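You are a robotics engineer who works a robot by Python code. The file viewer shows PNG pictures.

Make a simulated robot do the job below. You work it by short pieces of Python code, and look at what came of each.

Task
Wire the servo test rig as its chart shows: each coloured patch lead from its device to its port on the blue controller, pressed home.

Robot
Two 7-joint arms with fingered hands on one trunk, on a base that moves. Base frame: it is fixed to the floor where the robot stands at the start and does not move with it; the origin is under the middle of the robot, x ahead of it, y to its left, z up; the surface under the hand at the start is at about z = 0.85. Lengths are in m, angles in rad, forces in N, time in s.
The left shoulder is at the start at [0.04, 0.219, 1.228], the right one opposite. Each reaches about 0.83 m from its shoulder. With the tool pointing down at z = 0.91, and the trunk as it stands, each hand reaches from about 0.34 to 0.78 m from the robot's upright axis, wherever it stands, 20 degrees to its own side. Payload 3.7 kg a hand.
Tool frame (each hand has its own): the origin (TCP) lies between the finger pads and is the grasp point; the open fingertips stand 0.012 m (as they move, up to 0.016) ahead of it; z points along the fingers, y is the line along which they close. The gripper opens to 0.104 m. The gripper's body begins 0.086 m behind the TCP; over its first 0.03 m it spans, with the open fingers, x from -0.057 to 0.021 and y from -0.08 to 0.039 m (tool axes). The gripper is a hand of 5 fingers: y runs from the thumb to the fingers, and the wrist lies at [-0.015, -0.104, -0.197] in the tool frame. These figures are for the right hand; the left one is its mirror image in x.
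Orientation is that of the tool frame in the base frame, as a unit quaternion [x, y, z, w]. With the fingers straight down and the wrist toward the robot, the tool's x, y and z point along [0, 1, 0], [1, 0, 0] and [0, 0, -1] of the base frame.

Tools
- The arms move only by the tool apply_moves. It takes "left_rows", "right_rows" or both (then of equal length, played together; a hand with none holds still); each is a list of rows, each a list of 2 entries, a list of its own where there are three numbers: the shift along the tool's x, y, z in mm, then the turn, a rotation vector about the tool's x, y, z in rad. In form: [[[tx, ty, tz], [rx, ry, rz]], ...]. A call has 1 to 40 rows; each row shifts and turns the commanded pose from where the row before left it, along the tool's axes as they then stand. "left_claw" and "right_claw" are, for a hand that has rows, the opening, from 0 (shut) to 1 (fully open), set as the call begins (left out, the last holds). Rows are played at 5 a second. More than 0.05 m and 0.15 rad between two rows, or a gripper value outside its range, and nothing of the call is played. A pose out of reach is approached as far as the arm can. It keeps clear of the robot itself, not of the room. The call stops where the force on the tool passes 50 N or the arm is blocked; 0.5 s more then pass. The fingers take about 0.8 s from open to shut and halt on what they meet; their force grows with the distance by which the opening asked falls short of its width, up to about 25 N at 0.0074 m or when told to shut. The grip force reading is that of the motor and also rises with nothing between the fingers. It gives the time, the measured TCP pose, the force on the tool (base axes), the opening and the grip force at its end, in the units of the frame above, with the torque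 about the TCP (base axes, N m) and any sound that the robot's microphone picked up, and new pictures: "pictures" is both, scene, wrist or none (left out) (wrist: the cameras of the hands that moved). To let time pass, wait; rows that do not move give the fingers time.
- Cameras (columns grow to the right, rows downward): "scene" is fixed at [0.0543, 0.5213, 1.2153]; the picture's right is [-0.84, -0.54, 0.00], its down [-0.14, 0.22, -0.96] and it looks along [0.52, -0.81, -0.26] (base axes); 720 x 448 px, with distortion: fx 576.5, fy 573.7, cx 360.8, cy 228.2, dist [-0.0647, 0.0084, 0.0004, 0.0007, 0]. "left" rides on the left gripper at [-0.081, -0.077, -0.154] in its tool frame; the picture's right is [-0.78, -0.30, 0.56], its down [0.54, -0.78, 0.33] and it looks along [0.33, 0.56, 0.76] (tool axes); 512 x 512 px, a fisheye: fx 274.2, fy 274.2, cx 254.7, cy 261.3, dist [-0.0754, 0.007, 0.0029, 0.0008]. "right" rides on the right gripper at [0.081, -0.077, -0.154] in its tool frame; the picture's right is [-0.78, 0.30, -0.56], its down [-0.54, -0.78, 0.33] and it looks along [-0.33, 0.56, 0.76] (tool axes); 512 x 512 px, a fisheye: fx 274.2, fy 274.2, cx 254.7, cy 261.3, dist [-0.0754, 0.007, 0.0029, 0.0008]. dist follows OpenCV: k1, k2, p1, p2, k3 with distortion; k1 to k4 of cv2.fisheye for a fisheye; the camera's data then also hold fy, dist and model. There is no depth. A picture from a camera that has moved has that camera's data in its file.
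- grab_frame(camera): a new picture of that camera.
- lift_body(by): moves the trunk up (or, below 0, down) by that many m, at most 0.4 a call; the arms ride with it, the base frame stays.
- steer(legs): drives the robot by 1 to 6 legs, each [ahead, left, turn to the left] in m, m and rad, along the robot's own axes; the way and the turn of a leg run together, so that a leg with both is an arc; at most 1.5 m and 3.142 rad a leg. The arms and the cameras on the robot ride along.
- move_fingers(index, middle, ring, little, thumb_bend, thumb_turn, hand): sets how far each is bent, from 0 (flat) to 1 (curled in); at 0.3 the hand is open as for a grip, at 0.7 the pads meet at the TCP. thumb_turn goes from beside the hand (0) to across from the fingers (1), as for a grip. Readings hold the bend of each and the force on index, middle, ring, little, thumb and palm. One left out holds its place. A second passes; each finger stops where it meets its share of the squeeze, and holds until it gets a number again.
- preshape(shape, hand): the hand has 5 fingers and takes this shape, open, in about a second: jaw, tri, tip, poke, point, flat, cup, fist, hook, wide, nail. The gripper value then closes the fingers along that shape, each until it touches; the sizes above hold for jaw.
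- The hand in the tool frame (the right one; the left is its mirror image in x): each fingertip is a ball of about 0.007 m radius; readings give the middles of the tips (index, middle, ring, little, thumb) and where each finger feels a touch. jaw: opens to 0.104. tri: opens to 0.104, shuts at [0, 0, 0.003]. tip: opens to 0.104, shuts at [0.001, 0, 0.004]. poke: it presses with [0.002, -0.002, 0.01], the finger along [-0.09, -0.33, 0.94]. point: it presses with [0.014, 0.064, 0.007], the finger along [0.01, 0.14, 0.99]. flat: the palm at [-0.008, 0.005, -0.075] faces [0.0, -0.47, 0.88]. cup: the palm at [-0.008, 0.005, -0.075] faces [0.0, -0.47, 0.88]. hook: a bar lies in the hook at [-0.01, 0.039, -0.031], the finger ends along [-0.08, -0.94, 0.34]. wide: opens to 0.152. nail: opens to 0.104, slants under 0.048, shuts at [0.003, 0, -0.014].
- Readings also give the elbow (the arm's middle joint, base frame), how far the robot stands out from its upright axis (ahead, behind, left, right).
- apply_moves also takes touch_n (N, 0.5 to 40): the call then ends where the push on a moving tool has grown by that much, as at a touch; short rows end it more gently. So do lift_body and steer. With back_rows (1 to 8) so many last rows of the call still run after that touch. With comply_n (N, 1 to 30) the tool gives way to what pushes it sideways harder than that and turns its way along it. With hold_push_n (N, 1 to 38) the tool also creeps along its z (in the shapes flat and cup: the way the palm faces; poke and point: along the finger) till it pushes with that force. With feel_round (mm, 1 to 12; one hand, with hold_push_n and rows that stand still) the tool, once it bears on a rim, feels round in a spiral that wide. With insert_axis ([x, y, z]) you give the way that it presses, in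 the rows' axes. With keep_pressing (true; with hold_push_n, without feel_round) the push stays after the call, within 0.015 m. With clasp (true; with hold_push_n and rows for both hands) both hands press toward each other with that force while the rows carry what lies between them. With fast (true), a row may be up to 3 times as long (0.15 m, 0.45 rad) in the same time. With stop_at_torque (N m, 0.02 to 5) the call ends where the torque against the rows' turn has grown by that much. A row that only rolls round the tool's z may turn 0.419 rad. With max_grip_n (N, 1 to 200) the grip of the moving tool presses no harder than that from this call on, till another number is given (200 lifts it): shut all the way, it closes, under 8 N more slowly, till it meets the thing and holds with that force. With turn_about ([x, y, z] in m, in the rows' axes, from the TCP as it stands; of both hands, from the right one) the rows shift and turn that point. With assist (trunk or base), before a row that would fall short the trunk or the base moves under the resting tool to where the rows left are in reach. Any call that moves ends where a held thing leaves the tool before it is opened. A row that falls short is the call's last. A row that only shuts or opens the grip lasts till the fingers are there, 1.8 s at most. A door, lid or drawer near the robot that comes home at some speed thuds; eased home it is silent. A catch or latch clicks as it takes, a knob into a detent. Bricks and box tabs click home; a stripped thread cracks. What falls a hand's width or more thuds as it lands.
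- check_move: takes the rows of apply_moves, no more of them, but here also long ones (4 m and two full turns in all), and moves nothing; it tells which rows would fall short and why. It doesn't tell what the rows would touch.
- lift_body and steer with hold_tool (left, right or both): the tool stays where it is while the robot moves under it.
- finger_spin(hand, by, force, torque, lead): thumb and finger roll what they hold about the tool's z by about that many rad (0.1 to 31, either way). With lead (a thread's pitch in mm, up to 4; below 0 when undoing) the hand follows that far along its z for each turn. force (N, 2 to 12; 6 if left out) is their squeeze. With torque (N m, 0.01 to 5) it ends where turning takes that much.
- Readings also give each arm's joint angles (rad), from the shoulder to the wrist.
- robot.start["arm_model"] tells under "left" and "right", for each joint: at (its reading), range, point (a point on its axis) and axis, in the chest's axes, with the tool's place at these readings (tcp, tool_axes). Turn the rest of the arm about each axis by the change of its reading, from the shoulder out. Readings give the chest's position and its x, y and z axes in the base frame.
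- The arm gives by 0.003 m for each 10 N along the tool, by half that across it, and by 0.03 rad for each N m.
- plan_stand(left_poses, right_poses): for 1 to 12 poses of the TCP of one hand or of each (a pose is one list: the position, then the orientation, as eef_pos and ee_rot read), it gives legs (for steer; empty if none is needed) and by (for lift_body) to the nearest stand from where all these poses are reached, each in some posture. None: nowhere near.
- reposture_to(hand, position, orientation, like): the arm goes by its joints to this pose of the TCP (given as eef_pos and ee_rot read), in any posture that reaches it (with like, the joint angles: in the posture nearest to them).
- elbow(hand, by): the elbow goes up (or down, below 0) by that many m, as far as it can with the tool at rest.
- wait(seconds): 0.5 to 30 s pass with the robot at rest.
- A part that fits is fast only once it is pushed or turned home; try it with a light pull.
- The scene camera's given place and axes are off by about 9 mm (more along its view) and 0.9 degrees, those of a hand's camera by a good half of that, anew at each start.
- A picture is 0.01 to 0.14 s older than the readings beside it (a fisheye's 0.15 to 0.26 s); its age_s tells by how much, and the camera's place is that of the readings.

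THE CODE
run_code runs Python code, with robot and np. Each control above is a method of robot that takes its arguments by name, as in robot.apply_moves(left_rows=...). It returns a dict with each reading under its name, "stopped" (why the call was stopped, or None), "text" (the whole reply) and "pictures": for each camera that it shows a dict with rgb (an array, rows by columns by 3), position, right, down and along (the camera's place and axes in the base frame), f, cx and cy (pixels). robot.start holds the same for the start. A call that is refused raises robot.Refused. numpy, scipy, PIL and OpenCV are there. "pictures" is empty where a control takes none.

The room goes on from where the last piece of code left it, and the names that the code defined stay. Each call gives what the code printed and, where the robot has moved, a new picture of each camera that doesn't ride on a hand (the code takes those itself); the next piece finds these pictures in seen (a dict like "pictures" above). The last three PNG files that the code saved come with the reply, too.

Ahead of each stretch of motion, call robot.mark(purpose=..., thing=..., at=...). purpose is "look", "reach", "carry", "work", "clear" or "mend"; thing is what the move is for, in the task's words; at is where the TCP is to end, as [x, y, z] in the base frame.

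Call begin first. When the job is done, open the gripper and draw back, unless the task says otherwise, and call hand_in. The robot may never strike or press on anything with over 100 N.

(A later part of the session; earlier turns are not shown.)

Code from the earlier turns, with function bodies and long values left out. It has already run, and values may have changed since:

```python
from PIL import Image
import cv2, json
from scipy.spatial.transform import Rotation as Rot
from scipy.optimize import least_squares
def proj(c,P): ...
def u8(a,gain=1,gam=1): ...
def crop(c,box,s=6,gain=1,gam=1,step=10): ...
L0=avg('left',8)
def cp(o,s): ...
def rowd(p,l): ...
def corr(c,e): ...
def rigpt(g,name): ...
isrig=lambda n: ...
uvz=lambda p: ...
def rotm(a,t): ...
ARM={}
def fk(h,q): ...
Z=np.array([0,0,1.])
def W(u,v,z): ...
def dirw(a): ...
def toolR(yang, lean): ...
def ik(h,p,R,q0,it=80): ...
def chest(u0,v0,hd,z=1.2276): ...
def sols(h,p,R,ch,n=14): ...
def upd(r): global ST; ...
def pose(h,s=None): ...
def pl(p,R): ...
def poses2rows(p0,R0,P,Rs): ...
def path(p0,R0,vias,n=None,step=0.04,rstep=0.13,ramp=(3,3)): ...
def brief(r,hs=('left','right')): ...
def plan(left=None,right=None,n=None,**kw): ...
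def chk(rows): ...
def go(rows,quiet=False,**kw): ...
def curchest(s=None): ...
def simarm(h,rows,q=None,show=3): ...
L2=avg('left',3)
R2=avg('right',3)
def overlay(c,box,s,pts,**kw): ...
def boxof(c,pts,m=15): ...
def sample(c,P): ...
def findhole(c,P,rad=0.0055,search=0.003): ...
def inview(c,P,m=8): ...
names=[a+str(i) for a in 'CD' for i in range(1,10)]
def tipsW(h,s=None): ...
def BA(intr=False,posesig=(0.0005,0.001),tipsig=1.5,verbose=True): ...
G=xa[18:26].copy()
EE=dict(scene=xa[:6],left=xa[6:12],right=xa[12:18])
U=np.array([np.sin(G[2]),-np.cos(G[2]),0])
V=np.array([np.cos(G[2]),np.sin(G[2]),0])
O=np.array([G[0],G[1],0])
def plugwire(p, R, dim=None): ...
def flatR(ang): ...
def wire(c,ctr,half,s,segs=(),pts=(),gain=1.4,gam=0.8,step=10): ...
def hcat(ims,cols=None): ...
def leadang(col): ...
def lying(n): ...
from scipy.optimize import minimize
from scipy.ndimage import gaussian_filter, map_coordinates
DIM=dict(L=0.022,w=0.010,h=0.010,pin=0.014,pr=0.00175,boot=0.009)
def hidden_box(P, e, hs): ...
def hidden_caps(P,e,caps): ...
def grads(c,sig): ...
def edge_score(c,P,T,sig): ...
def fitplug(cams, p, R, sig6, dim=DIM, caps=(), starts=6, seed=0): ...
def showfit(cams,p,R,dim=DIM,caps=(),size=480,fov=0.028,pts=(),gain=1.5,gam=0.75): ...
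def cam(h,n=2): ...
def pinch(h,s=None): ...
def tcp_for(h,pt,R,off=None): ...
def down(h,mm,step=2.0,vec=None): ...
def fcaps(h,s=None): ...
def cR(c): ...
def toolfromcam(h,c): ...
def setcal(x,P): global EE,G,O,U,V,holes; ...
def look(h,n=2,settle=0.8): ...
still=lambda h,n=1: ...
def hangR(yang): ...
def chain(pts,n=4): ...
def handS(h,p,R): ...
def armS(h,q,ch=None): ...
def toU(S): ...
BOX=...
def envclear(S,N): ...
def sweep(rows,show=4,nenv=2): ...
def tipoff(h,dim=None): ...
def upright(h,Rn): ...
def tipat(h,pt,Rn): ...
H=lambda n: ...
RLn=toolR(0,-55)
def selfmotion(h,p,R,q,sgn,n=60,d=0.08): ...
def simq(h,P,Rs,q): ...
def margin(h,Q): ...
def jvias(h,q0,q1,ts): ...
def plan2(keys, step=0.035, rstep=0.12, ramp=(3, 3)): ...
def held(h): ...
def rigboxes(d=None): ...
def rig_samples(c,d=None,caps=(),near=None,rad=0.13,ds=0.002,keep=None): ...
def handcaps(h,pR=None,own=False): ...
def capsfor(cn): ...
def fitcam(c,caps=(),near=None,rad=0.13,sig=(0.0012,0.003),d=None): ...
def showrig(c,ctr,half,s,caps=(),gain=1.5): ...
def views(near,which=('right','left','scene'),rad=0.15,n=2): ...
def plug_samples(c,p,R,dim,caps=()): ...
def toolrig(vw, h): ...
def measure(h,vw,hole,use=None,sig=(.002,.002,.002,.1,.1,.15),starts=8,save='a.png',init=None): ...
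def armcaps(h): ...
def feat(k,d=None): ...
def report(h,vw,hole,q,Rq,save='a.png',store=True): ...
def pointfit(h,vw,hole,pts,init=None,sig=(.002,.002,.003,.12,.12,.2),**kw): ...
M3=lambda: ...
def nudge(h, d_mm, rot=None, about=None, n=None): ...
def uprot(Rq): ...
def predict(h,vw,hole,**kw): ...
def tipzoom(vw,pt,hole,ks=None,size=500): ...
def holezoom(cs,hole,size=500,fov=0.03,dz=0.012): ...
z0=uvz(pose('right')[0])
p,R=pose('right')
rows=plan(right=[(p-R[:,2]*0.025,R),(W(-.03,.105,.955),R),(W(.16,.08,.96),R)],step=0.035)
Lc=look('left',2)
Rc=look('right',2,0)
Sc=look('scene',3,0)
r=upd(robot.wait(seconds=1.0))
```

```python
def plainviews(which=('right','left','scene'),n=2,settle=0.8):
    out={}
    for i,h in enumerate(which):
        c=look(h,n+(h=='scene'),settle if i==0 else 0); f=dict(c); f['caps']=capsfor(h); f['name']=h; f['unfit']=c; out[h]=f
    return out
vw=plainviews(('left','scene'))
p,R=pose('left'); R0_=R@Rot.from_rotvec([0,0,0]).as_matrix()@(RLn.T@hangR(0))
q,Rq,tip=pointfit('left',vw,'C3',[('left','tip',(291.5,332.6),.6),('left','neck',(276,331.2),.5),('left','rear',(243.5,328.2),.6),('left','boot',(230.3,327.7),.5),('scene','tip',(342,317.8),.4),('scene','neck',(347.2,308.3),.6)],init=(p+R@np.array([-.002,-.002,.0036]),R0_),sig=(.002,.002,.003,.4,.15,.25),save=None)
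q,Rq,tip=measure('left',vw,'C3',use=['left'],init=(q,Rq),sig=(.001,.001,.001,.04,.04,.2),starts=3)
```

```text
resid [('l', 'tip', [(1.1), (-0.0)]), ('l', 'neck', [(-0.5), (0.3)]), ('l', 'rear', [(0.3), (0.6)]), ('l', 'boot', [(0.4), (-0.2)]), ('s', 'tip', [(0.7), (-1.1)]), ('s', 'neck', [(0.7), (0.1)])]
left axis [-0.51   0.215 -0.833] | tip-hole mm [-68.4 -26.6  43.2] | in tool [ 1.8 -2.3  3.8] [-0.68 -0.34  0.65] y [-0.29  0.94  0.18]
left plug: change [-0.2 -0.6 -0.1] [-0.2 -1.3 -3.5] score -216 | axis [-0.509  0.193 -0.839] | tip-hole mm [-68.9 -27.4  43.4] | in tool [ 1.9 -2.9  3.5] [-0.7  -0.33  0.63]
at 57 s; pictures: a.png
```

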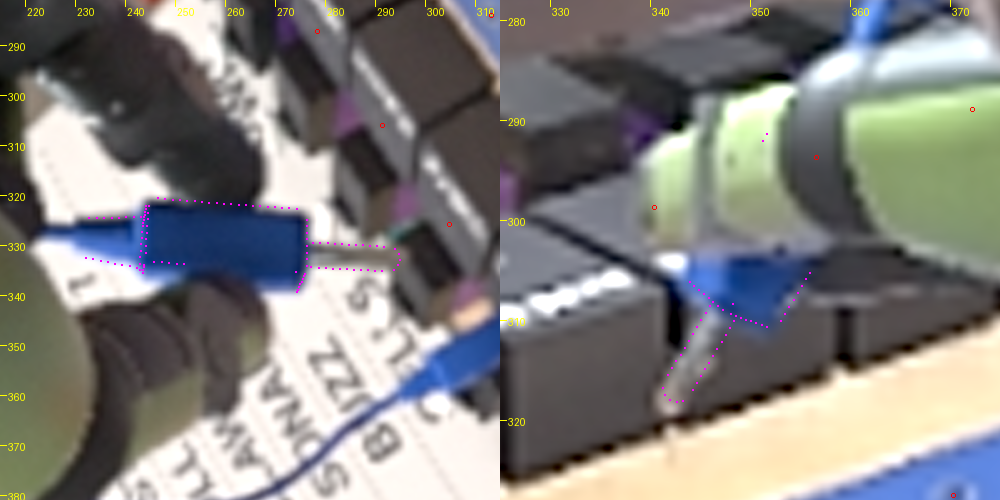

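```python
pT,RT=tipat('left',H('C3')+Z*0.012,toolR(0,-48))
rows=plan(left=[(pT,RT)],step=0.02,rstep=0.09); chk(rows); sweep(rows,show=0)
r=go(rows)
vw=plainviews()
q,Rq,tip=predict('left',vw,'C3')
crop(vw['right'],(0,230,140,400),6,gain=1.3,gam=0.8).save('b.png')
```

```text
{'left_rows': 10} every row is in reach
left fingertips at the last pose, as now bent (base frame): [[0.443, -0.083, 0.918], [0.414, -0.048, 0.96], [0.421, -0.042, 0.977], [0.427, -0.038, 0.988], [0.454, -0.064, 0.917]]
[(0.026, ('left', 'ctrl'), ('thumb', 9))]
t 59.5 stopped: None
  > left_touch: [[-0.0003, 0.0045, 0.0042], -, -, -, [0.0029, -0.0061, 0.003]]
  > left joints allow a turn about the tool's z of: [1.396, -1.222]
  left uvz [-0.0611 -0.003   0.9192] F [-0.5 -0.5 -1.2] T [0.   0.02 0.04] open 0.0025 grip 5.0 ff [5.2, 0.0, 0.1, 0.0, 5.2, 0.0] 
     q [0.904, 0.518, -1.646, 2.079, -0.131, -0.476, 0.248] elbow [-0.486 -0.23   1.047] tips [-0.002, 0.0071, 0.0053] [0.0059, -0.0109, 0.0028]
left axis [ 0.004  0.005 -1.   ] | tip-hole mm [ 0.1  0.2 12.5] | in tool [ 1.9 -2.9  3.5] [-0.7  -0.33  0.63] y [-0.25  0.94  0.23]
at 59 s; pictures: scene, a.png, b.png
```

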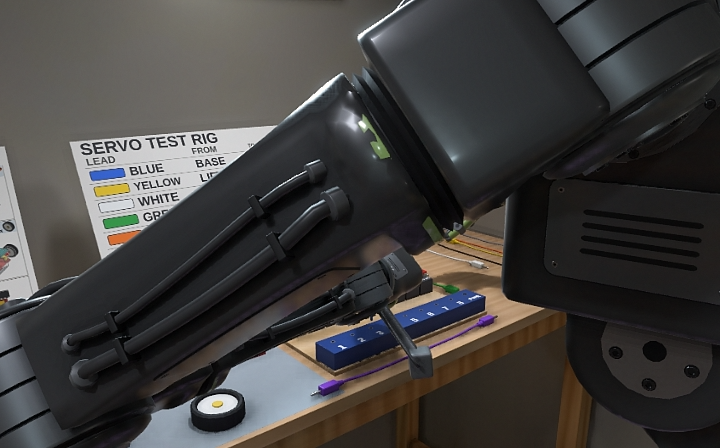

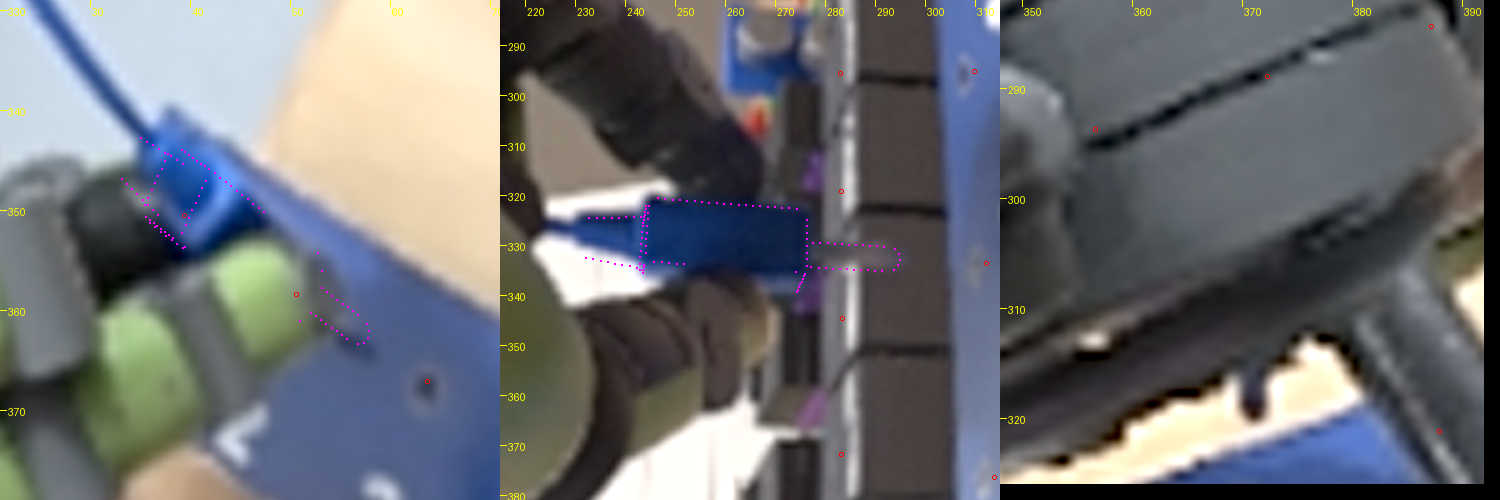

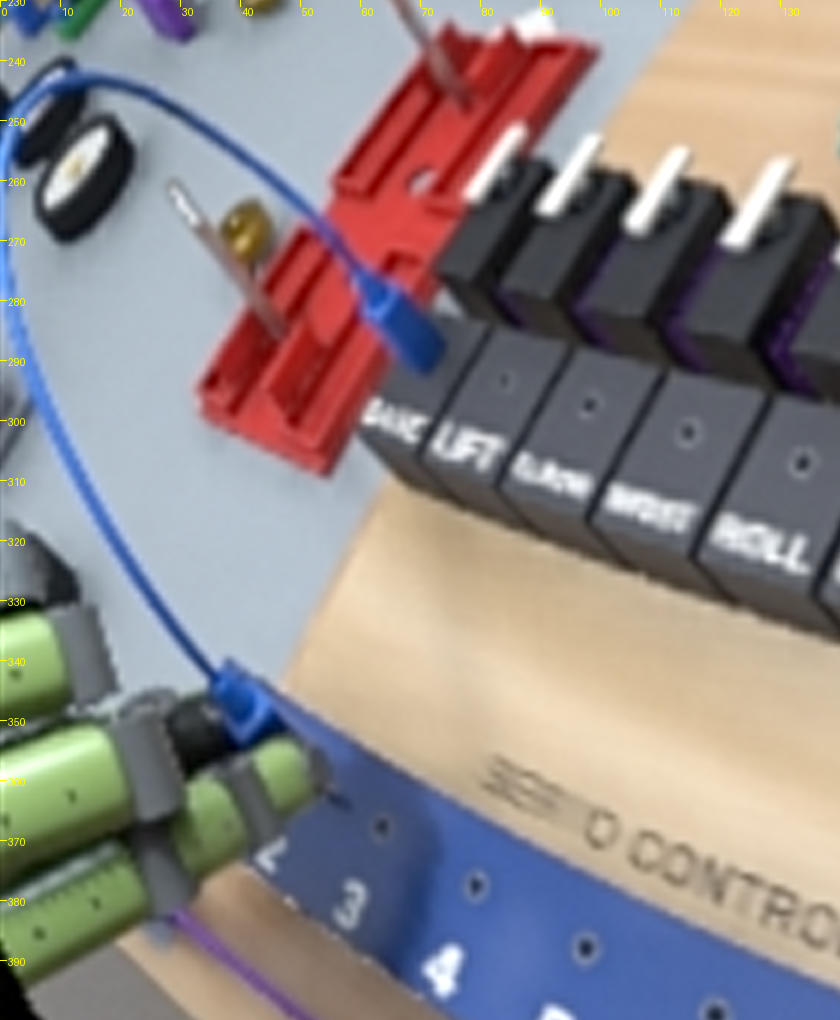

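```python
def solvecam(c,P,uv,sg,sig=(0.0012,0.003)):
    s=np.repeat(sig,3); P=np.array(P); uv=np.array(uv); sg=np.array(sg,float)[:,None]
    so=least_squares(lambda x:np.r_[((proj(corr(c,x*s),P)-uv)/sg).ravel(),x],np.zeros(6),loss='soft_l1')
    d=corr(c,so.x*s); return d,so.x*s,proj(d,P)-uv
def holecam(c,skip=(),sig=(0.002,0.005)):
    for it in range(2):
        ob=[(n,)+findhole(c,H(n),search=0.003 if it==0 else 0.0008)[:2] for n in names if n not in skip and inview(c,H(n))]; ob=[o for o in ob if o[2]>0.7]
        c,e,rs_=solvecam(c,[H(o[0]) for o in ob],[o[1] for o in ob],[0.2]*len(ob),sig)
    print(len(ob),np.round(e*1000,1),np.round(rs_.std(),2)); return c
rv=dict(Rc); 
REFV=[holecam(corr(L2,EE['left'])),holecam(corr(R2,EE['right'])),holecam(corr(L0,EE['left'])),holecam(Rc,skip=('D1','D9'))]
TR=0.00025; tu=np.arange(-.15,.15,TR); tv=np.arange(-.03,.125,TR); TU,TV=np.meshgrid(tu,tv); TP=O+TU[...,None]*U+TV[...,None]*V+Z*G[5]
def white(c):
    if 'wh' not in c: c['wh']=c['rgb'][...,:2].mean(2).astype(np.float32)
    return c['wh']
acc=np.zeros(TU.shape); ws=np.zeros(TU.shape)
def labelbox(n):
    hc=uvz(H(n)); return hc[0]-(0.0125 if n[0]=='D' or n=='C9' else 0.009),hc[0]+(0.0125 if n[0]=='D' or n=='C9' else 0.009),hc[1]-0.0258,hc[1]-0.007
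for k,c in enumerate(REFV):
    uv=proj(c,TP).astype(np.float32); im=cv2.remap(white(c),uv[...,0],uv[...,1],cv2.INTER_CUBIC)
    for n in names:
        if k==3 and n=='D9': continue
        b=labelbox(n); m=(TU>b[0]-.002)&(TU<b[1]+.002)&(TV>b[2]-.002)&(TV<b[3]+.002); m0=(TU>b[0])&(TU<b[1])&(TV>b[2])&(TV<b[3])
        if not inview(c,H(n)-V*.016): continue
        d=H(n)-c['position']; w=(abs(d[2])/np.linalg.norm(d)**3)**2
        lo=np.percentile(im[m0],25); a=(im-lo)/np.mean(np.abs(im[m0]-lo)); acc[m]+=a[m]*w; ws[m]+=w
TEX=(acc/np.maximum(ws,1e-9)).astype(np.float32)
Image.fromarray(u8(TEX[::-1]*35+40)).save('a.png')
def matchlabel(c,n,search=5):
    b=labelbox(n); cs=np.array([W(u,v,G[5]) for u in b[:2] for v in b[2:]]); uv=proj(c,cs)
    if not all(inview(c,p,6) for p in cs): return None
    x0,y0=np.floor(uv.min(0)).astype(int)-1; x1,y1=np.ceil(uv.max(0)).astype(int)+2
    g=np.array([[u,v] for u in np.linspace(b[0],b[1],4) for v in np.linspace(b[2],b[3],4)])
    Hm=cv2.findHomography(proj(c,np.array([W(u,v,G[5]) for u,v in g])),np.c_[(g[:,0]-tu[0])/TR,(g[:,1]-tv[0])/TR])[0]
    ss=4; X,Y=np.meshgrid(x0+np.arange((x1-x0)*ss)/ss,y0+np.arange((y1-y0)*ss)/ss)
    t=np.stack([X,Y,np.ones_like(X)],-1)@Hm.T; tx=(t[...,0]/t[...,2]).astype(np.float32); ty=(t[...,1]/t[...,2]).astype(np.float32)
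    uu=tu[0]+tx*TR; vv=tv[0]+ty*TR; m=(uu>b[0])&(uu<b[1])&(vv>b[2])&(vv<b[3])
    T=cv2.remap(TEX,tx,ty,cv2.INTER_LINEAR)*m; T=gaussian_filter(T,ss*0.55)
    m=m[::2,::2]; T=T[::2,::2][m]; X=X[::2,::2][m]; Y=Y[::2,::2][m]
    if len(T)<40: return None
    T=T-T.mean(); T/=np.linalg.norm(T); im=white(c)
    def ncc(o):
        a=map_coordinates(im,[Y+o[1],X+o[0]],order=1); a=a-a.mean(); return a@T/(np.linalg.norm(a)+1e-6)
    bs=max((ncc((a,b_)),a,b_) for a in np.arange(-search,search+.1,1.) for b_ in np.arange(-search,search+.1,1.))
    o=minimize(lambda o:-ncc(o),bs[1:],method='Nelder-Mead',options=dict(xatol=.02,fatol=1e-4,initial_simplex=np.array(bs[1:])+np.array([[0,0],[.5,0],[0,.5]])))
    P=W((b[0]+b[1])/2,(b[2]+b[3])/2,G[5]); return P,proj(c,P)+o.x,-o.fun,o.x
def labelcam(c,near,caps=(),rad=0.14,verbose=True):
    ob=[]
    for n in names:
        if np.linalg.norm(H(n)-near)>rad or (len(caps) and hidden_caps((H(n)-V*.016)[None],c['position'],caps)[0]): continue
        m=matchlabel(c,n)
        if m and m[2]>0.72: ob.append((n,)+m)
    if not ob: print('  no labels'); return c
    d,e,rs_=solvecam(c,[o[1] for o in ob],[o[2] for o in ob],[0.15+(1-o[3])*2+np.linalg.norm(o[1]-near)*2 for o in ob])
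    if verbose: print('  cam',np.round(e*1000,1),' '.join('%s(%.2f %.1f,%.1f r%.1f)'%(o[0],o[3],*o[4],np.linalg.norm(r_)) for o,r_ in zip(ob,rs_)))
    return d
def tie(vw,near):
    for k in vw:
        if k!='scene':
            c=vw[k]; vw[k]=labelcam(c,near,[(a,b*0.8) for a,b in c['caps']])
    return vw
def views(near,which=('right','left','scene'),n=2): return tie(plainviews(which,n),near)
vw=tie(vw,H('C3'))
q,Rq,tip=measure('left',vw,'C3',use=['left'],sig=(.001,.001,.001,.04,.04,.2),starts=3,save='b.png')
tipzoom(vw,tip-Z*0.004,'C3',['left','right'],600).save('c.png')
```

```text
18 [-0.1 -0.2  0.1 -0.4  0.2  0.2] 0.07
17 [-0.1 -0.2 -0.3 -0.4  0.4 -0.4] 0.08
16 [-0.1 -0.   0.1 -0.1  0.2 -0.1] 0.13
15 [-0.  -0.3  0.  -0.8  0.2 -0.3] 0.06
  cam [-1.6 -0.   1.9 -0.8  0.9  0.7] C2(0.83 -0.3,1.4 r0.6) C3(0.98 -0.1,0.7 r0.1) C4(0.99 0.1,0.9 r0.1) C5(0.99 0.3,1.1 r0.1) C6(0.99 0.6,1.2 r0.1) C7(0.99 0.8,1.3 r0.1) D1(0.98 -0.3,0.2 r0.1) D2(0.99 -0.1,0.2 r0.1) D3(0.98 -0.1,0.2 r0.2) D4(0.99 0.2,0.3 r0.1) D5(0.99 0.3,0.3 r0.1)
  cam [ 0.9 -0.4 -0.1  1.5  3.6  1.3] C1(0.93 -2.1,0.7 r0.1) C2(0.88 -2.1,1.2 r0.3) C3(0.88 -2.3,1.1 r0.2) C4(0.99 -2.1,0.8 r0.1) C5(0.96 -2.3,0.2 r0.7) C6(0.96 -2.1,0.9 r0.2) C7(0.94 -2.0,1.1 r0.4) D1(0.94 -1.5,0.2 r0.4) D2(0.82 -1.7,0.8 r0.2) D3(0.80 -1.6,0.7 r0.1) D4(0.76 -1.6,2.7 r2.0) D5(0.88 -2.0,0.8 r0.3)
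left plug: change [-0.3  0.6 -0.1] [ 0.8 -0.6  3.6] score -159 | axis [-0.013 -0.007 -1.   ] | tip-hole mm [ 0.8 -1.  11.2] | in tool [ 1.6 -2.2  3.4] [-0.7  -0.35  0.62]
at 59 s; pictures: a.png, b.png, c.png
```

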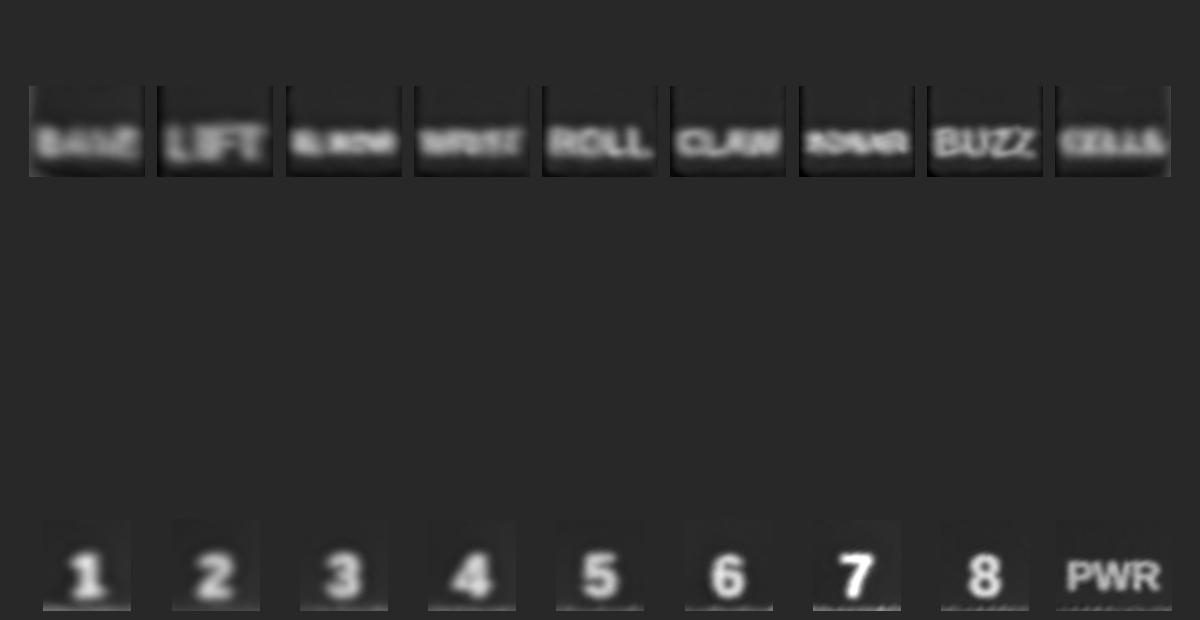

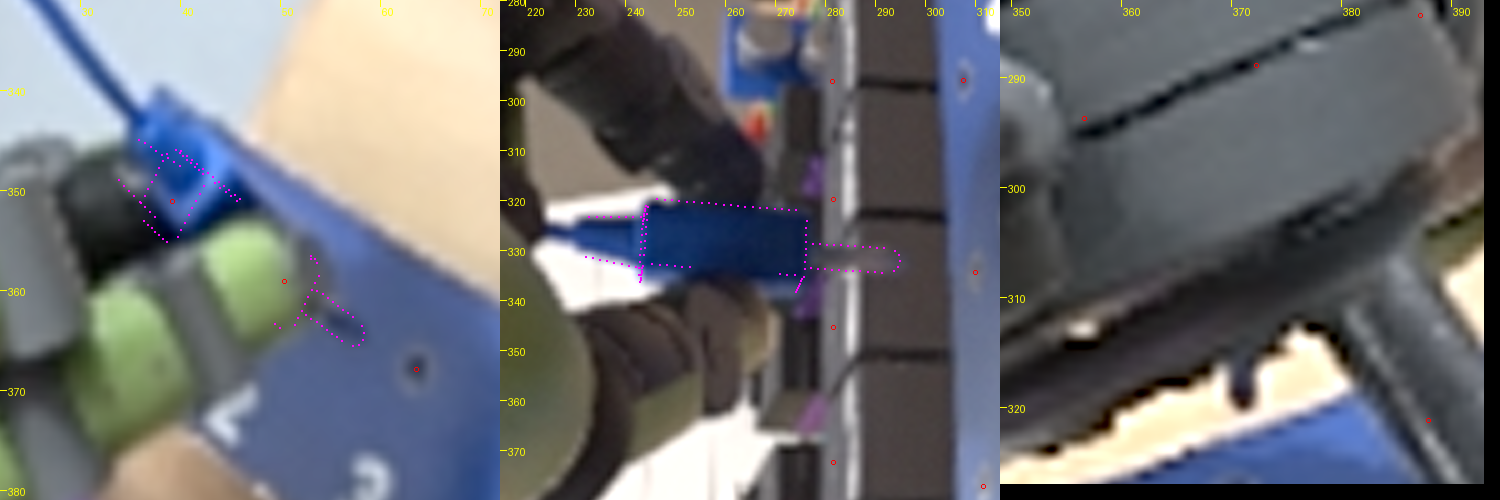

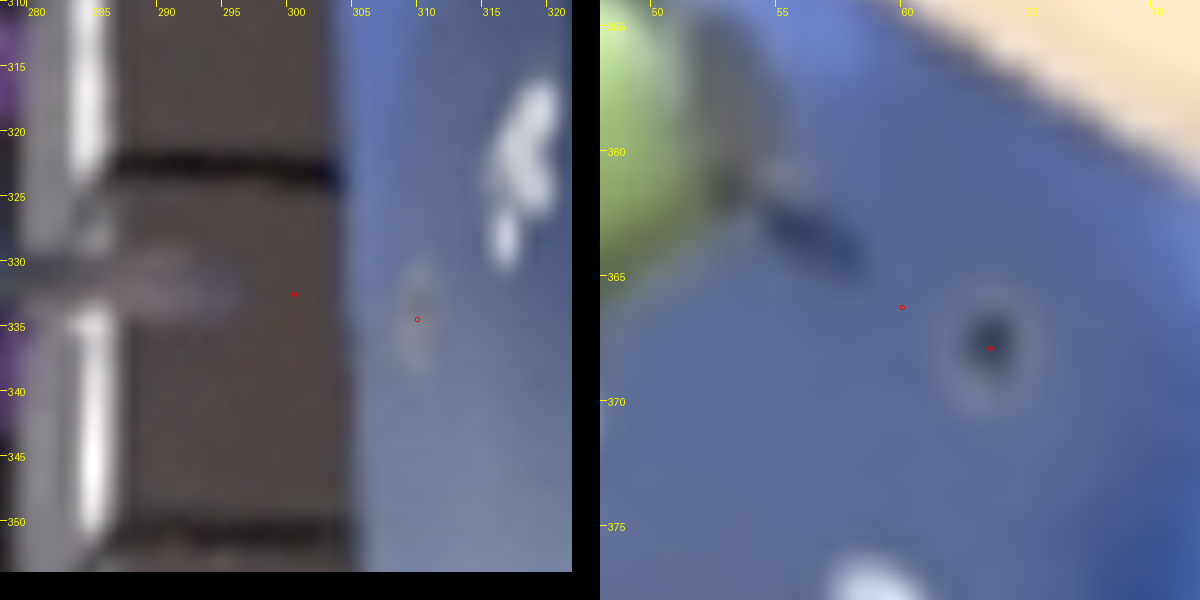

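```python
DIM['pin']=0.015
q,Rq,tip=pointfit('left',vw,'C3',[('left','tip',(294,332.3),.4),('left','neck',(276.3,331.2),.4),('left','rear',(243.6,327.4),.5),('left','boot',(230,326.5),.5),('right','tip',(57.6,363.9),.5),('right','rear',(39.6,346.9),.6),('right','boot',(36.2,343.5),.6)],init=(q,Rq))
```

```text
resid [('l', 'tip', [(-0.2), (0.2)]), ('l', 'neck', [(-1.3), (-0.2)]), ('l', 'rear', [(-0.1), (0.6)]), ('l', 'boot', [(0.7), (0.1)]), ('r', 'tip', [(0.1), (0.4)]), ('r', 'rear', [(1.2), (1.9)]), ('r', 'boot', [(0.0), (0.8)])]
left axis [-0.06  -0.082 -0.995] | tip-hole mm [ 0.7 -0.8 10.3] | in tool [ 2.8 -1.2  5.2] [-0.74 -0.39  0.55] y [-0.33  0.92  0.21]
at 59 s; pictures: a.png
```

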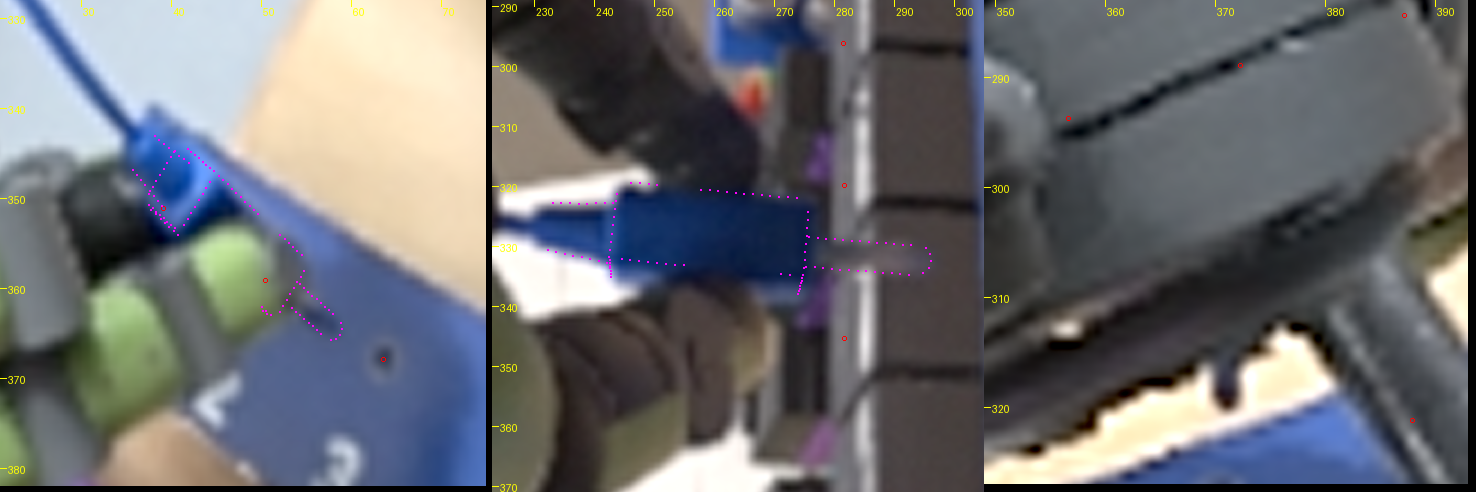

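```python
def align_down(h,hole,Rq,tip,depth=11.0,clear=3.0,touch=3.0,rot=True,**kw):
    off=M3()@(tip-H(hole))*1000; p,R=pose(h); z0=uvz(p)
    about=p+R@tipoff(h)
    rows=nudge(h,(-off[0],-off[1],min(0,clear-off[2])),uprot(Rq) if rot else None,about)
    pe,Re=p.copy(),R.copy()
    for t,rv in rows[h+'_rows']: pe=pe+Re@np.array(t)/1000; Re=Re@Rot.from_rotvec(rv).as_matrix()
    tot=min(clear,off[2])+depth; n=int(np.ceil(tot/1.5)); v=Re.T@(-Z)*tot/n
    rows[h+'_rows']+=[[[0,0,0],[0,0,0]]]+[[list(map(float,v)),[0,0,0]]]*n
    r=go(rows,touch_n=touch,**kw); p2,R2=pose(h)
    print('tip now (by arm) mm',np.round(off+M3()@(p2+R2@tipoff(h)-about)*1000,1))
    return r
robot.mark(purpose='work',thing='blue patch lead into port 3',at=list(map(float,H('C3')+Z*0.015)))
r=align_down('left','C3',Rq,tip)
vw=views(H('C3'),('left','right'))
q,Rq,tip=predict('left',vw,'C3')
```

```text
t 62.7 stopped: stopped in row 14 (left hand): the force on the tool changed by as much as was asked; the commanded pose now lies on the row's line, as far along as the tool got
  > left_touch: [[0.0007, 0.0039, 0.0038], -, -, -, [0.0036, -0.0069, 0.0032]]
  > left joints allow a turn about the tool's z of: [1.571, -1.047]
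  > stopped in row 14 (left hand): the force on the tool changed by as much as was asked; the commanded pose now lies on the row's line, as far along as the tool got
  left uvz [-0.0622 -0.0059  0.9028] F [-0.8 -0.2  0.6] T [ 0.03  0.02 -0.02] open 0.0023 grip 5.0 ff [6.1, 0.0, 0.0, 0.0, 6.5, 0.0] 
     q [0.705, 0.543, -1.531, 2.016, -0.339, -0.335, 0.253] elbow [-0.482 -0.27   1.01 ] tips [-0.0001, 0.0083, 0.0046] [0.0059, -0.0109, 0.0028]
tip now (by arm) mm [ 1.9 -0.8 -5.8]
  cam [ 1.   0.2  0.3  0.4  1.5 -0.4] C1(0.96 -2.3,0.4 r0.3) C2(0.81 -1.7,-0.7 r0.8) C3(0.76 -1.6,-1.6 r1.5) C4(0.91 -1.8,-0.2 r0.1) C5(0.82 -1.9,0.3 r0.5) C6(0.76 -1.5,-0.8 r0.6) C7(0.77 -1.3,0.7 r1.0) D5(0.77 -1.7,-0.2 r0.5)
  cam [-1.4 -0.1  1.8 -0.7  0.3  0.5] C3(0.87 0.1,0.9 r0.2) C4(0.99 0.1,0.8 r0.1) C5(0.99 0.3,1.1 r0.2) C6(0.99 0.4,1.2 r0.1) C7(0.99 0.8,1.2 r0.1) D1(0.98 -0.3,0.1 r0.2) D2(0.98 -0.1,0.1 r0.1) D3(0.98 0.1,0.2 r0.1) D4(0.99 0.2,0.2 r0.1) D5(0.99 0.3,0.2 r0.1)
left axis [-0.    -0.001 -1.   ] | tip-hole mm [-0.3 -0.4 -5.5] | in tool [ 2.8 -1.2  5.2] [-0.74 -0.39  0.55] y [-0.33  0.92  0.21]
at 63 s; pictures: scene, a.png
```

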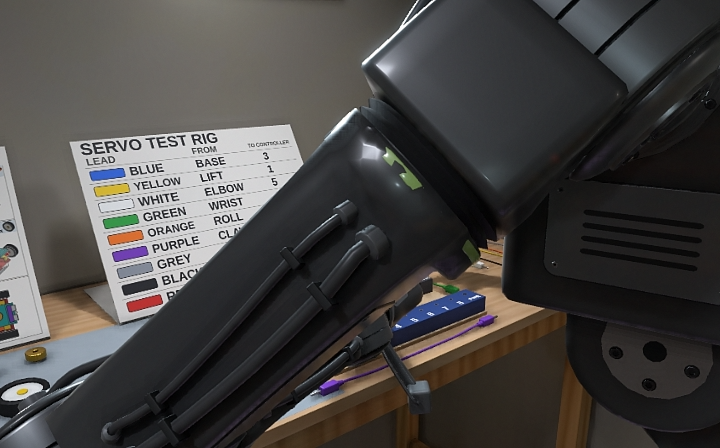

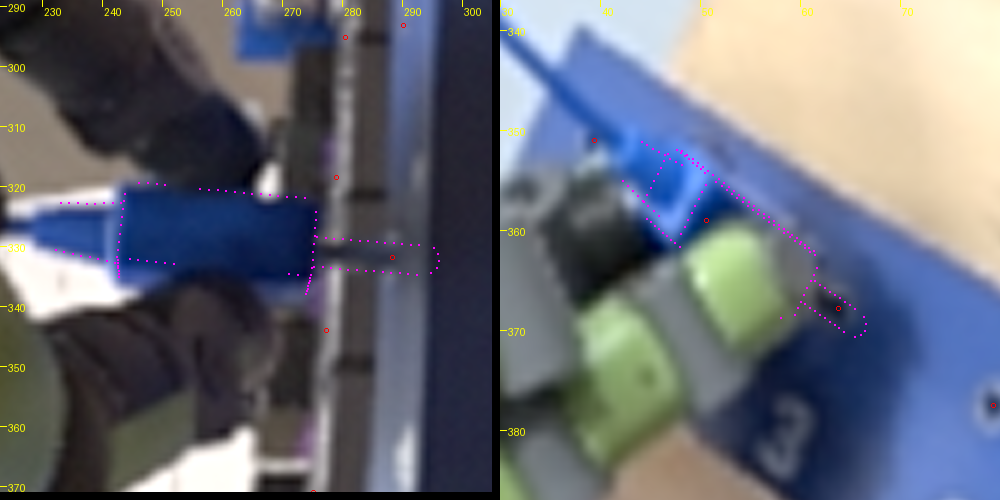

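```python
def press(h,mm=19,touch=13,grip=16):
    z0=uvz(pose(h)[0]); rows=still(h,1); rows[h+'_rows']+=down(h,mm,1.5)[h+'_rows']+still(h,2)[h+'_rows']
    r=go(rows,touch_n=touch,max_grip_n=grip,**{h+'_claw':0.0}); print('went',np.round((uvz(pose(h)[0])-z0)*1000,1)); return r
r=press('left')
vw=views(H('C3'),('left','right'))
q,Rq,tip=predict('left',vw,'C3')
```

```text
t 66.0 stopped: None
  > left_mean force: [-0.78, 0.31, 12.38]
  > left_touch: [[0.0007, 0.0048, 0.0039], -, -, -, [0.0049, -0.0061, 0.0026]]
  > right_mean force: [-0.39, -0.1, 0.02]
  > left joints allow a turn about the tool's z of: [1.571, -1.047]
  > heard: snap
  left uvz [-0.0631 -0.0065  0.8913] F [-1.2 -0.6 12.3] T [ 0.04 -0.03  0.01] open 0.0016 grip 15.9 ff [16.2, 0.2, 0.0, 0.0, 16.7, 0.0] 
     q [0.648, 0.538, -1.499, 1.976, -0.382, -0.286, 0.248] elbow [-0.479 -0.282  1.002] tips [-0.0001, 0.0083, 0.0046] [0.0077, -0.0096, 0.0019]
went [  1.1   0.1 -11.7]
  cam [ 0.5  0.6  0.1 -0.5  0.8  0.2] C1(0.88 -0.9,-0.7 r0.2) C2(0.82 -4.7,-0.9 r3.7) C3(0.84 -0.5,-2.7 r1.8) C4(0.93 -0.8,-0.9 r0.2) C5(0.73 -2.2,0.6 r2.0) C6(0.86 -0.9,-1.2 r0.4)
  cam [-0.4 -0.3  0.5 -0.7  1.1  1.5] C4(1.00 0.1,0.6 r0.1) C5(0.99 0.1,0.7 r0.1) C6(0.99 0.2,0.6 r0.1) C7(0.99 0.2,0.6 r0.0) D1(0.98 -0.3,0.4 r0.1) D2(0.98 -0.2,0.3 r0.1) D3(0.98 -0.2,0.3 r0.1) D4(0.99 -0.2,0.4 r0.1) D5(0.98 -0.2,0.3 r0.1)
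left axis [ 0.006  0.006 -1.   ] | tip-hole mm [  0.3   0.1 -17.6] | in tool [ 2.8 -1.2  5.2] [-0.74 -0.39  0.55] y [-0.33  0.92  0.21]
at 66 s; pictures: scene, a.png
```

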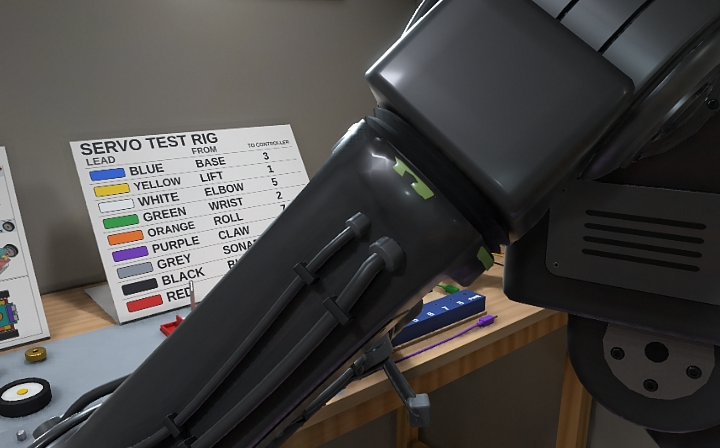

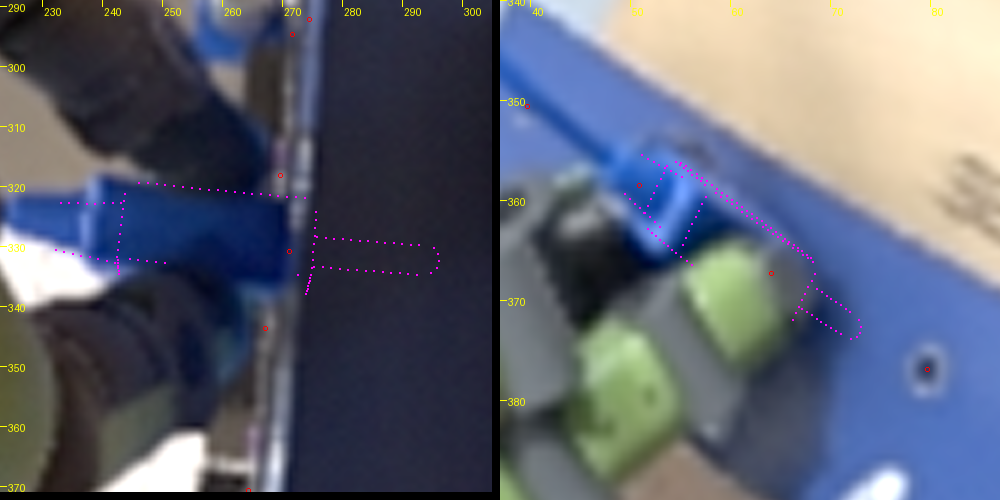

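```python
def fz(r,h): return r.get(h+'_mean force',r[h+'_contact_force'])[2]
def pull(h,r,target=-3.0,k=1.35):
    z0=uvz(pose(h)[0]); tot=0
    for it in range(3):
        f=fz(r,h)
        if f<target+1.0: break
        mm=min(max((f-target)/k,1.5),14); tot+=mm
        rows=down(h,-mm,3.0); rows[h+'_rows']+=still(h,3)[h+'_rows']; r=go(rows,quiet=True)
        print('  up %.1f: force'%mm,r.get(h+'_mean force'),'rose %.1f'%((uvz(pose(h)[0])-z0)[2]*1000),[l for l in r['text'].split('\n') if l.startswith('heard')])
    return r
r=pull('left',r)
vw=plainviews(('left','right'))
holezoom([vw['left'],vw['right']],'C3').save('a.png')
```

```text
up 11.4: force [-0.94, -1.23, -4.43] rose 4.9 []
at 68 s; pictures: scene, a.png
```

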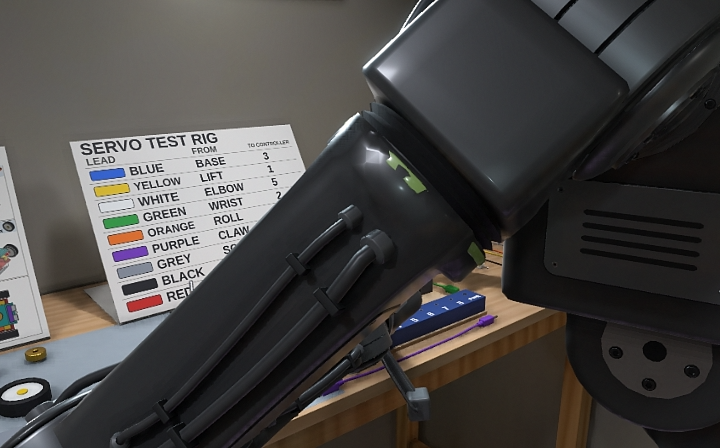

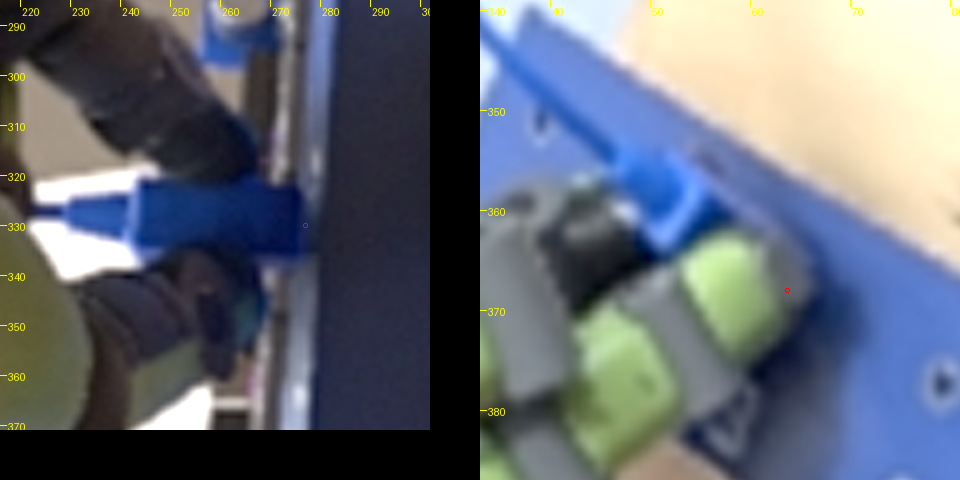

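```python
BOX['cables']=(-.15,.0,-.01,.115,.85,1.02)
def trunkclear(S,ch=None):
    c,Rc_=ch or curchest(); P=(S[:,:3]-c)@Rc_; b=np.array([[-.12,.10],[-.125,.125],[-.18,.25]])
    return (np.linalg.norm(np.maximum(0,np.maximum(b[:,0]-P,P-b[:,1])),axis=1)-S[:,3]).min()
def fkw(h,q,ch=None):
    c,Rc_=ch or curchest(); p,R,pts,_=fk(h,q); return c+Rc_@p,Rc_@R,c+pts@Rc_.T
def ikw(h,p,R,q,ch=None,it=60):
    c,Rc_=ch or curchest(); return ik(h,Rc_.T@(p-c),Rc_.T@R,q,it)
def allsols(h,p,R,n=40,ch=None,seed=0):
    rs=np.random.RandomState(seed); rng=ARM[h]['rng']; out=[]
    for k in range(n):
        q,ok=ikw(h,p,R,rs.uniform(rng[:,0],rng[:,1]),ch)
        if ok and not any(np.abs(q-o).max()<0.2 for o in out): out.append(q)
    return out
def descr(h,q,ch=None):
    a=armS(h,q,ch); e=envclear(a[3:],['arm']*20)[0]
    return '%s elbow %s margin %.2f clear %s trunk %.2f'%(np.round(q,2),np.round(uvz(fkw(h,q,ch)[2][3]),2),margin(h,q[None]).min(),e[:2],trunkclear(a[5:],ch))
def catchR(tau,dang,yang=90,lean=-45):
    d=dirw(dang); return Rot.from_rotvec(np.cross(-Z,d)*np.radians(tau)).as_matrix()@toolR(yang,lean)
T={'yellowA':(W(.409,-.02,.861),toolR(1.6,45)),'orangeA':(W(.4247,.058,.861),toolR(0,45)),'catch45':(W(.15,.15,1.22),catchR(60,45)),'catch90':(W(.15,.17,1.22),catchR(60,90)),'D2':(W(-.092,.108,.90),toolR(85,-45))}
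for k,(p,R) in T.items():
    print(k)
    for q in sorted(allsols('right',p,R),key=lambda q:(q[5]>0,q[2])): print('   ',descr('right',q))
```

```text
1.5  -1.85 -1.25  0.36] elbow [ 0.05 -0.04  1.03] margin 0.30 clear (-0.005, 'cables') trunk 0.10
    [ 1.69  0.29  2.54  1.5   2.77 -0.79  1.36] elbow [0.14 0.04 1.25] margin 0.03 clear (0.113, 'table') trunk 0.19
    [ 1.65  1.23 -2.47  1.5  -1.74  1.69 -1.27] elbow [ 0.38 -0.08  1.22] margin 0.10 clear (0.08, 'wall') trunk 0.27
    [ 0.71  1.32 -1.23  1.5  -2.08  1.98 -1.37] elbow [ 0.4  -0.13  1.16] margin 0.03 clear (0.059, 'wall') trunk 0.28
    [ 0.32  0.22  0.7   1.5   2.06  1.96 -2.72] elbow [ 0.18 -0.15  0.94] margin 0.05 clear (0.046, 'table') trunk 0.11
    [ 0.85 -0.09  1.41  1.5   1.35  1.31 -2.8 ] elbow [ 0.05 -0.05  1.02] margin 0.20 clear (0.003, 'cables') trunk 0.10
    [ 1.02 -0.1   1.62  1.5   1.14  1.13 -2.74] elbow [ 0.04 -0.02  1.06] margin 0.26 clear (-0.004, 'cables') trunk 0.12
    [ 1.61  0.19  2.41  1.5  -0.09  0.75 -1.98] elbow [0.11 0.04 1.23] margin 0.16 clear (0.113, 'table') trunk 0.18
orangeA
    [ 1.57  0.98 -2.54  1.05  1.62 -1.6   1.63] elbow [ 0.32 -0.03  1.21] margin 0.03 clear (0.113, 'table') trunk 0.25
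    [ 0.93  1.1  -1.33  1.05  0.97 -1.96  1.52] elbow [ 0.36 -0.08  1.14] margin 0.05 clear (0.103, 'wall') trunk 0.26
    [ 0.63  0.29  0.77  1.05 -1.23 -1.83  0.57] elbow [ 0.18 -0.07  0.99] margin 0.18 clear (0.062, 'ctrl') trunk 0.14
    [ 0.9   0.13  1.29  1.05 -1.79 -1.5   0.55] elbow [ 0.12 -0.02  1.04] margin 0.51 clear (0.056, 'cables') trunk 0.14
    [ 1.1   0.11  1.62  1.05 -2.16 -1.3   0.63] elbow [0.1  0.   1.08] margin 0.51 clear (0.058, 'cables') trunk 0.15
    [ 1.52  1.01 -2.42  1.05 -1.6   1.65 -1.51] elbow [ 0.33 -0.03  1.2 ] margin 0.15 clear (0.113, 'table') trunk 0.26
    [ 0.89  1.1  -1.27  1.05 -2.21  1.97 -1.63] elbow [ 0.36 -0.08  1.13] margin 0.03 clear (0.103, 'wall') trunk 0.26
    [ 0.53  0.41  0.52  1.05  2.21  1.97 -2.49] elbow [ 0.22 -0.09  0.99] margin 0.03 clear (0.076, 'table') trunk 0.15
    [ 0.95  0.12  1.37  1.05  1.26  1.44 -2.58] elbow [ 0.11 -0.02  1.05] margin 0.42 clear (0.052, 'cables') trunk 0.14
    [ 1.22  0.13  1.84  1.05  0.73  1.2  -2.41] elbow [0.11 0.02 1.12] margin 0.53 clear (0.079, 'cables') trunk 0.17
catch45
    [ 0.96  1.77 -0.66  2.39  0.79 -0.84  1.06] elbow [ 0.44 -0.22  1.27] margin 0.12 clear (0.019, 'wall') trunk 0.23
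    [ 0.19  2.54 -0.41  2.39 -0.19 -0.48  2.54] elbow [ 0.32 -0.26  1.48] margin 0.03 clear (0.141, 'wall') trunk 0.18
    [ 0.26  2.42 -0.38  2.39  0.04 -0.47  2.23] elbow [ 0.35 -0.26  1.46] margin 0.12 clear (0.11, 'wall') trunk 0.21
    [ 0.39  0.97  0.36  2.39  0.81 -1.45  0.43] elbow [ 0.36 -0.13  1.07] margin 0.12 clear (0.098, 'wall') trunk 0.23
    [ 0.59  0.61  0.4   2.39  0.68 -1.73  0.13] elbow [ 0.27 -0.08  1.03] margin 0.12 clear (0.111, 'table') trunk 0.19
    [ 0.8   0.23  0.53  2.39  0.43 -1.98 -0.27] elbow [ 0.14 -0.03  1.03] margin 0.03 clear (0.082, 'cables') trunk 0.14
    [-0.07  1.34  0.58  2.39  0.86 -1.13  0.73] elbow [ 0.43 -0.18  1.17] margin 0.12 clear (0.034, 'wall') trunk 0.23
    [-0.85  1.45  1.26  2.39  0.84 -0.99  0.87] elbow [ 0.44 -0.2   1.21] margin 0.12 clear (0.022, 'wall') trunk 0.23
    [ 2.72  1.72 -2.27  2.39 -2.29  1.05 -2.33] elbow [ 0.43 -0.19  1.19] margin 0.12 clear (0.026, 'wall') trunk 0.23
    [ 2.37  1.69 -1.95  2.39 -2.3   1.   -2.28] elbow [ 0.44 -0.2   1.21] margin 0.12 clear (0.023, 'wall') trunk 0.23
    [ 0.45  0.87  0.36  2.39 -2.36  1.54 -2.8 ] elbow [ 0.34 -0.11  1.06] margin 0.12 clear (0.122, 'wall') trunk 0.23
    [ 0.56  0.66  0.39  2.39 -2.44  1.7  -2.97] elbow [ 0.28 -0.08  1.03] margin 0.03 clear (0.115, 'table') trunk 0.20
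    [ 0.75  0.32  0.5   2.39 -2.65  1.93  2.97] elbow [ 0.17 -0.04  1.02] margin 0.03 clear (0.08, 'ctrl') trunk 0.15
    [-1.12  1.46  1.52  2.39 -2.3   0.97 -2.25] elbow [ 0.44 -0.2   1.22] margin 0.03 clear (0.021, 'wall') trunk 0.23
    [ 2.68 -0.3   2.24  2.39  2.29  1.22  0.79] elbow [ 0.01 -0.16  1.5 ] margin 0.10 clear (0.267, 'wall') trunk 0.00
    [ 2.93 -0.05  2.45  2.39  2.31  0.94  0.51] elbow [ 0.1  -0.2   1.54] margin 0.03 clear (0.267, 'wall') trunk 0.02
catch90
    [ 2.14  1.87 -2.14  2.12 -1.95 -0.18 -2.53] elbow [ 0.44 -0.25  1.18] margin 0.39 clear (0.017, 'wall') trunk 0.28
    [ 0.57  1.9  -0.91  2.12 -1.53 -0.65 -2.73] elbow [ 0.43 -0.23  1.31] margin 0.28 clear (0.026, 'wall') trunk 0.28
    [ 0.01  2.16 -0.64  2.12 -1.39 -1.02 -2.67] elbow [ 0.39 -0.19  1.39] margin 0.33 clear (0.074, 'wall') trunk 0.25
    [-0.04  0.73  0.63  2.12  1.55 -0.61 -0.09] elbow [ 0.34 -0.21  1.  ] margin 0.39 clear (0.12, 'wall') trunk 0.21
    [-0.39  1.03  0.66  2.12  1.87 -0.21 -0.23] elbow [ 0.41 -0.24  1.08] margin 0.39 clear (0.049, 'wall') trunk 0.26
    [-0.5   1.1   0.7   2.12  2.13 -0.13 -0.45] elbow [ 0.42 -0.25  1.1 ] margin 0.39 clear (0.038, 'wall') trunk 0.27
    [-0.57  1.14  0.73  2.12  2.45 -0.09 -0.75] elbow [ 0.43 -0.25  1.12] margin 0.39 clear (0.033, 'wall') trunk 0.27
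    [ 0.29  0.38  0.74  2.12  1.36 -1.09 -0.16] elbow [ 0.23 -0.15  0.96] margin 0.39 clear (0.064, 'table') trunk 0.14
    [-0.72  1.2   0.82  2.12 -2.67 -0.08 -1.87] elbow [ 0.44 -0.25  1.14] margin 0.19 clear (0.025, 'wall') trunk 0.28
    [ 0.53  0.17  0.88  2.12  1.23 -1.41 -0.26] elbow [ 0.15 -0.1   0.97] margin 0.39 clear (0.048, 'ctrl') trunk 0.11
    [-1.    1.27  1.    2.12 -1.95 -0.18 -2.53] elbow [ 0.44 -0.25  1.18] margin 0.15 clear (0.017, 'wall') trunk 0.28
    [ 0.73  0.02  1.03  2.12  1.1  -1.66 -0.36] elbow [ 0.09 -0.06  1.  ] margin 0.35 clear (0.041, 'cables') trunk 0.10
    [ 1.05 -0.12  1.27  2.12  0.87 -1.98 -0.58] elbow [ 0.03 -0.02  1.08] margin 0.03 clear (0.001, 'cables') trunk 0.12
    [ 2.46  0.29  2.35  2.12 -0.94 -1.89 -2.31] elbow [ 0.17 -0.06  1.45] margin 0.11 clear (0.177, 'wall') trunk 0.14
    [ 2.73  2.09 -2.48  2.12 -1.22  0.19  2.87] elbow [ 0.41 -0.24  1.09] margin 0.09 clear (0.046, 'wall') trunk 0.26
    [ 2.34  1.92 -2.27  2.12  0.85  0.11  0.92] elbow [ 0.44 -0.25  1.15] margin 0.29 clear (0.021, 'wall') trunk 0.28
    [ 0.34  1.97 -0.77  2.12  1.66  0.77  0.43] elbow [ 0.42 -0.22  1.34] margin 0.39 clear (0.037, 'wall') trunk 0.27
    [-0.38  2.53 -0.65  2.12  1.95  1.49  0.61] elbow [ 0.28 -0.12  1.46] margin 0.04 clear (0.176, 'wall') trunk 0.19
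    [ 0.02  2.15 -0.64  2.12  1.75  1.01  0.47] elbow [ 0.39 -0.19  1.39] margin 0.39 clear (0.072, 'wall') trunk 0.25
    [-0.65  1.17  0.77  2.12 -0.06  0.07  1.79] elbow [ 0.43 -0.25  1.13] margin 0.39 clear (0.028, 'wall') trunk 0.27
    [2.41 0.25 2.32 2.12 2.25 1.94 0.87] elbow [ 0.16 -0.05  1.45] margin 0.06 clear (0.177, 'wall') trunk 0.14
    [2.77 0.61 2.49 2.12 1.95 1.49 0.61] elbow [ 0.28 -0.12  1.46] margin 0.08 clear (0.175, 'wall') trunk 0.19
D2
    [ 1.35  0.91 -2.06  2.07 -0.09 -0.8   2.73] elbow [ 0.3  -0.02  1.17] margin 0.27 clear (0.001, 'cables') trunk 0.19
    [ 0.86  0.97 -1.46  2.07  0.05 -0.8   2.29] elbow [ 0.33 -0.06  1.1 ] margin 0.44 clear (0.001, 'cables') trunk 0.19
    [ 0.65  0.93 -1.19  2.07  0.12 -0.81  2.09] elbow [ 0.33 -0.09  1.07] margin 0.44 clear (0.001, 'cables') trunk 0.19
    [ 0.43  0.86 -0.91  2.07  0.19 -0.83  1.86] elbow [ 0.32 -0.12  1.03] margin 0.44 clear (0.001, 'cables') trunk 0.18
    [ 0.03  0.36 -0.27  2.07  0.34 -1.01  1.09] elbow [ 0.23 -0.22  0.93] margin 0.44 clear (0.001, 'cables') trunk 0.13
    [-0.02  0.06 -0.05  2.07  0.34 -1.12  0.74] elbow [ 0.15 -0.26  0.91] margin 0.44 clear (0.001, 'cables') trunk 0.07
    [-0.01 -0.16  0.1   2.07  0.32 -1.19  0.49] elbow [ 0.08 -0.28  0.91] margin 0.24 clear (0.001, 'cables') trunk 0.03
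    [ 0.03 -0.37  0.26  2.07  0.28 -1.26  0.26] elbow [ 0.02 -0.28  0.93] margin 0.03 clear (0.001, 'cables') trunk 0.00
    [ 0.09  0.51 -0.4   2.07 -2.83  0.95 -1.86] elbow [ 0.26 -0.2   0.95] margin 0.04 clear (0.001, 'cables') trunk 0.15
    [-0.    0.19 -0.14  2.07 -2.8   1.07 -2.26] elbow [ 0.18 -0.25  0.92] margin 0.06 clear (0.001, 'cables') trunk 0.09
    [-0.   -0.21  0.14  2.07 -2.83  1.21 -2.71] elbow [ 0.06 -0.28  0.92] margin 0.03 clear (0.001, 'cables') trunk 0.02
at 68 s; pictures: none, as the robot has not moved
```

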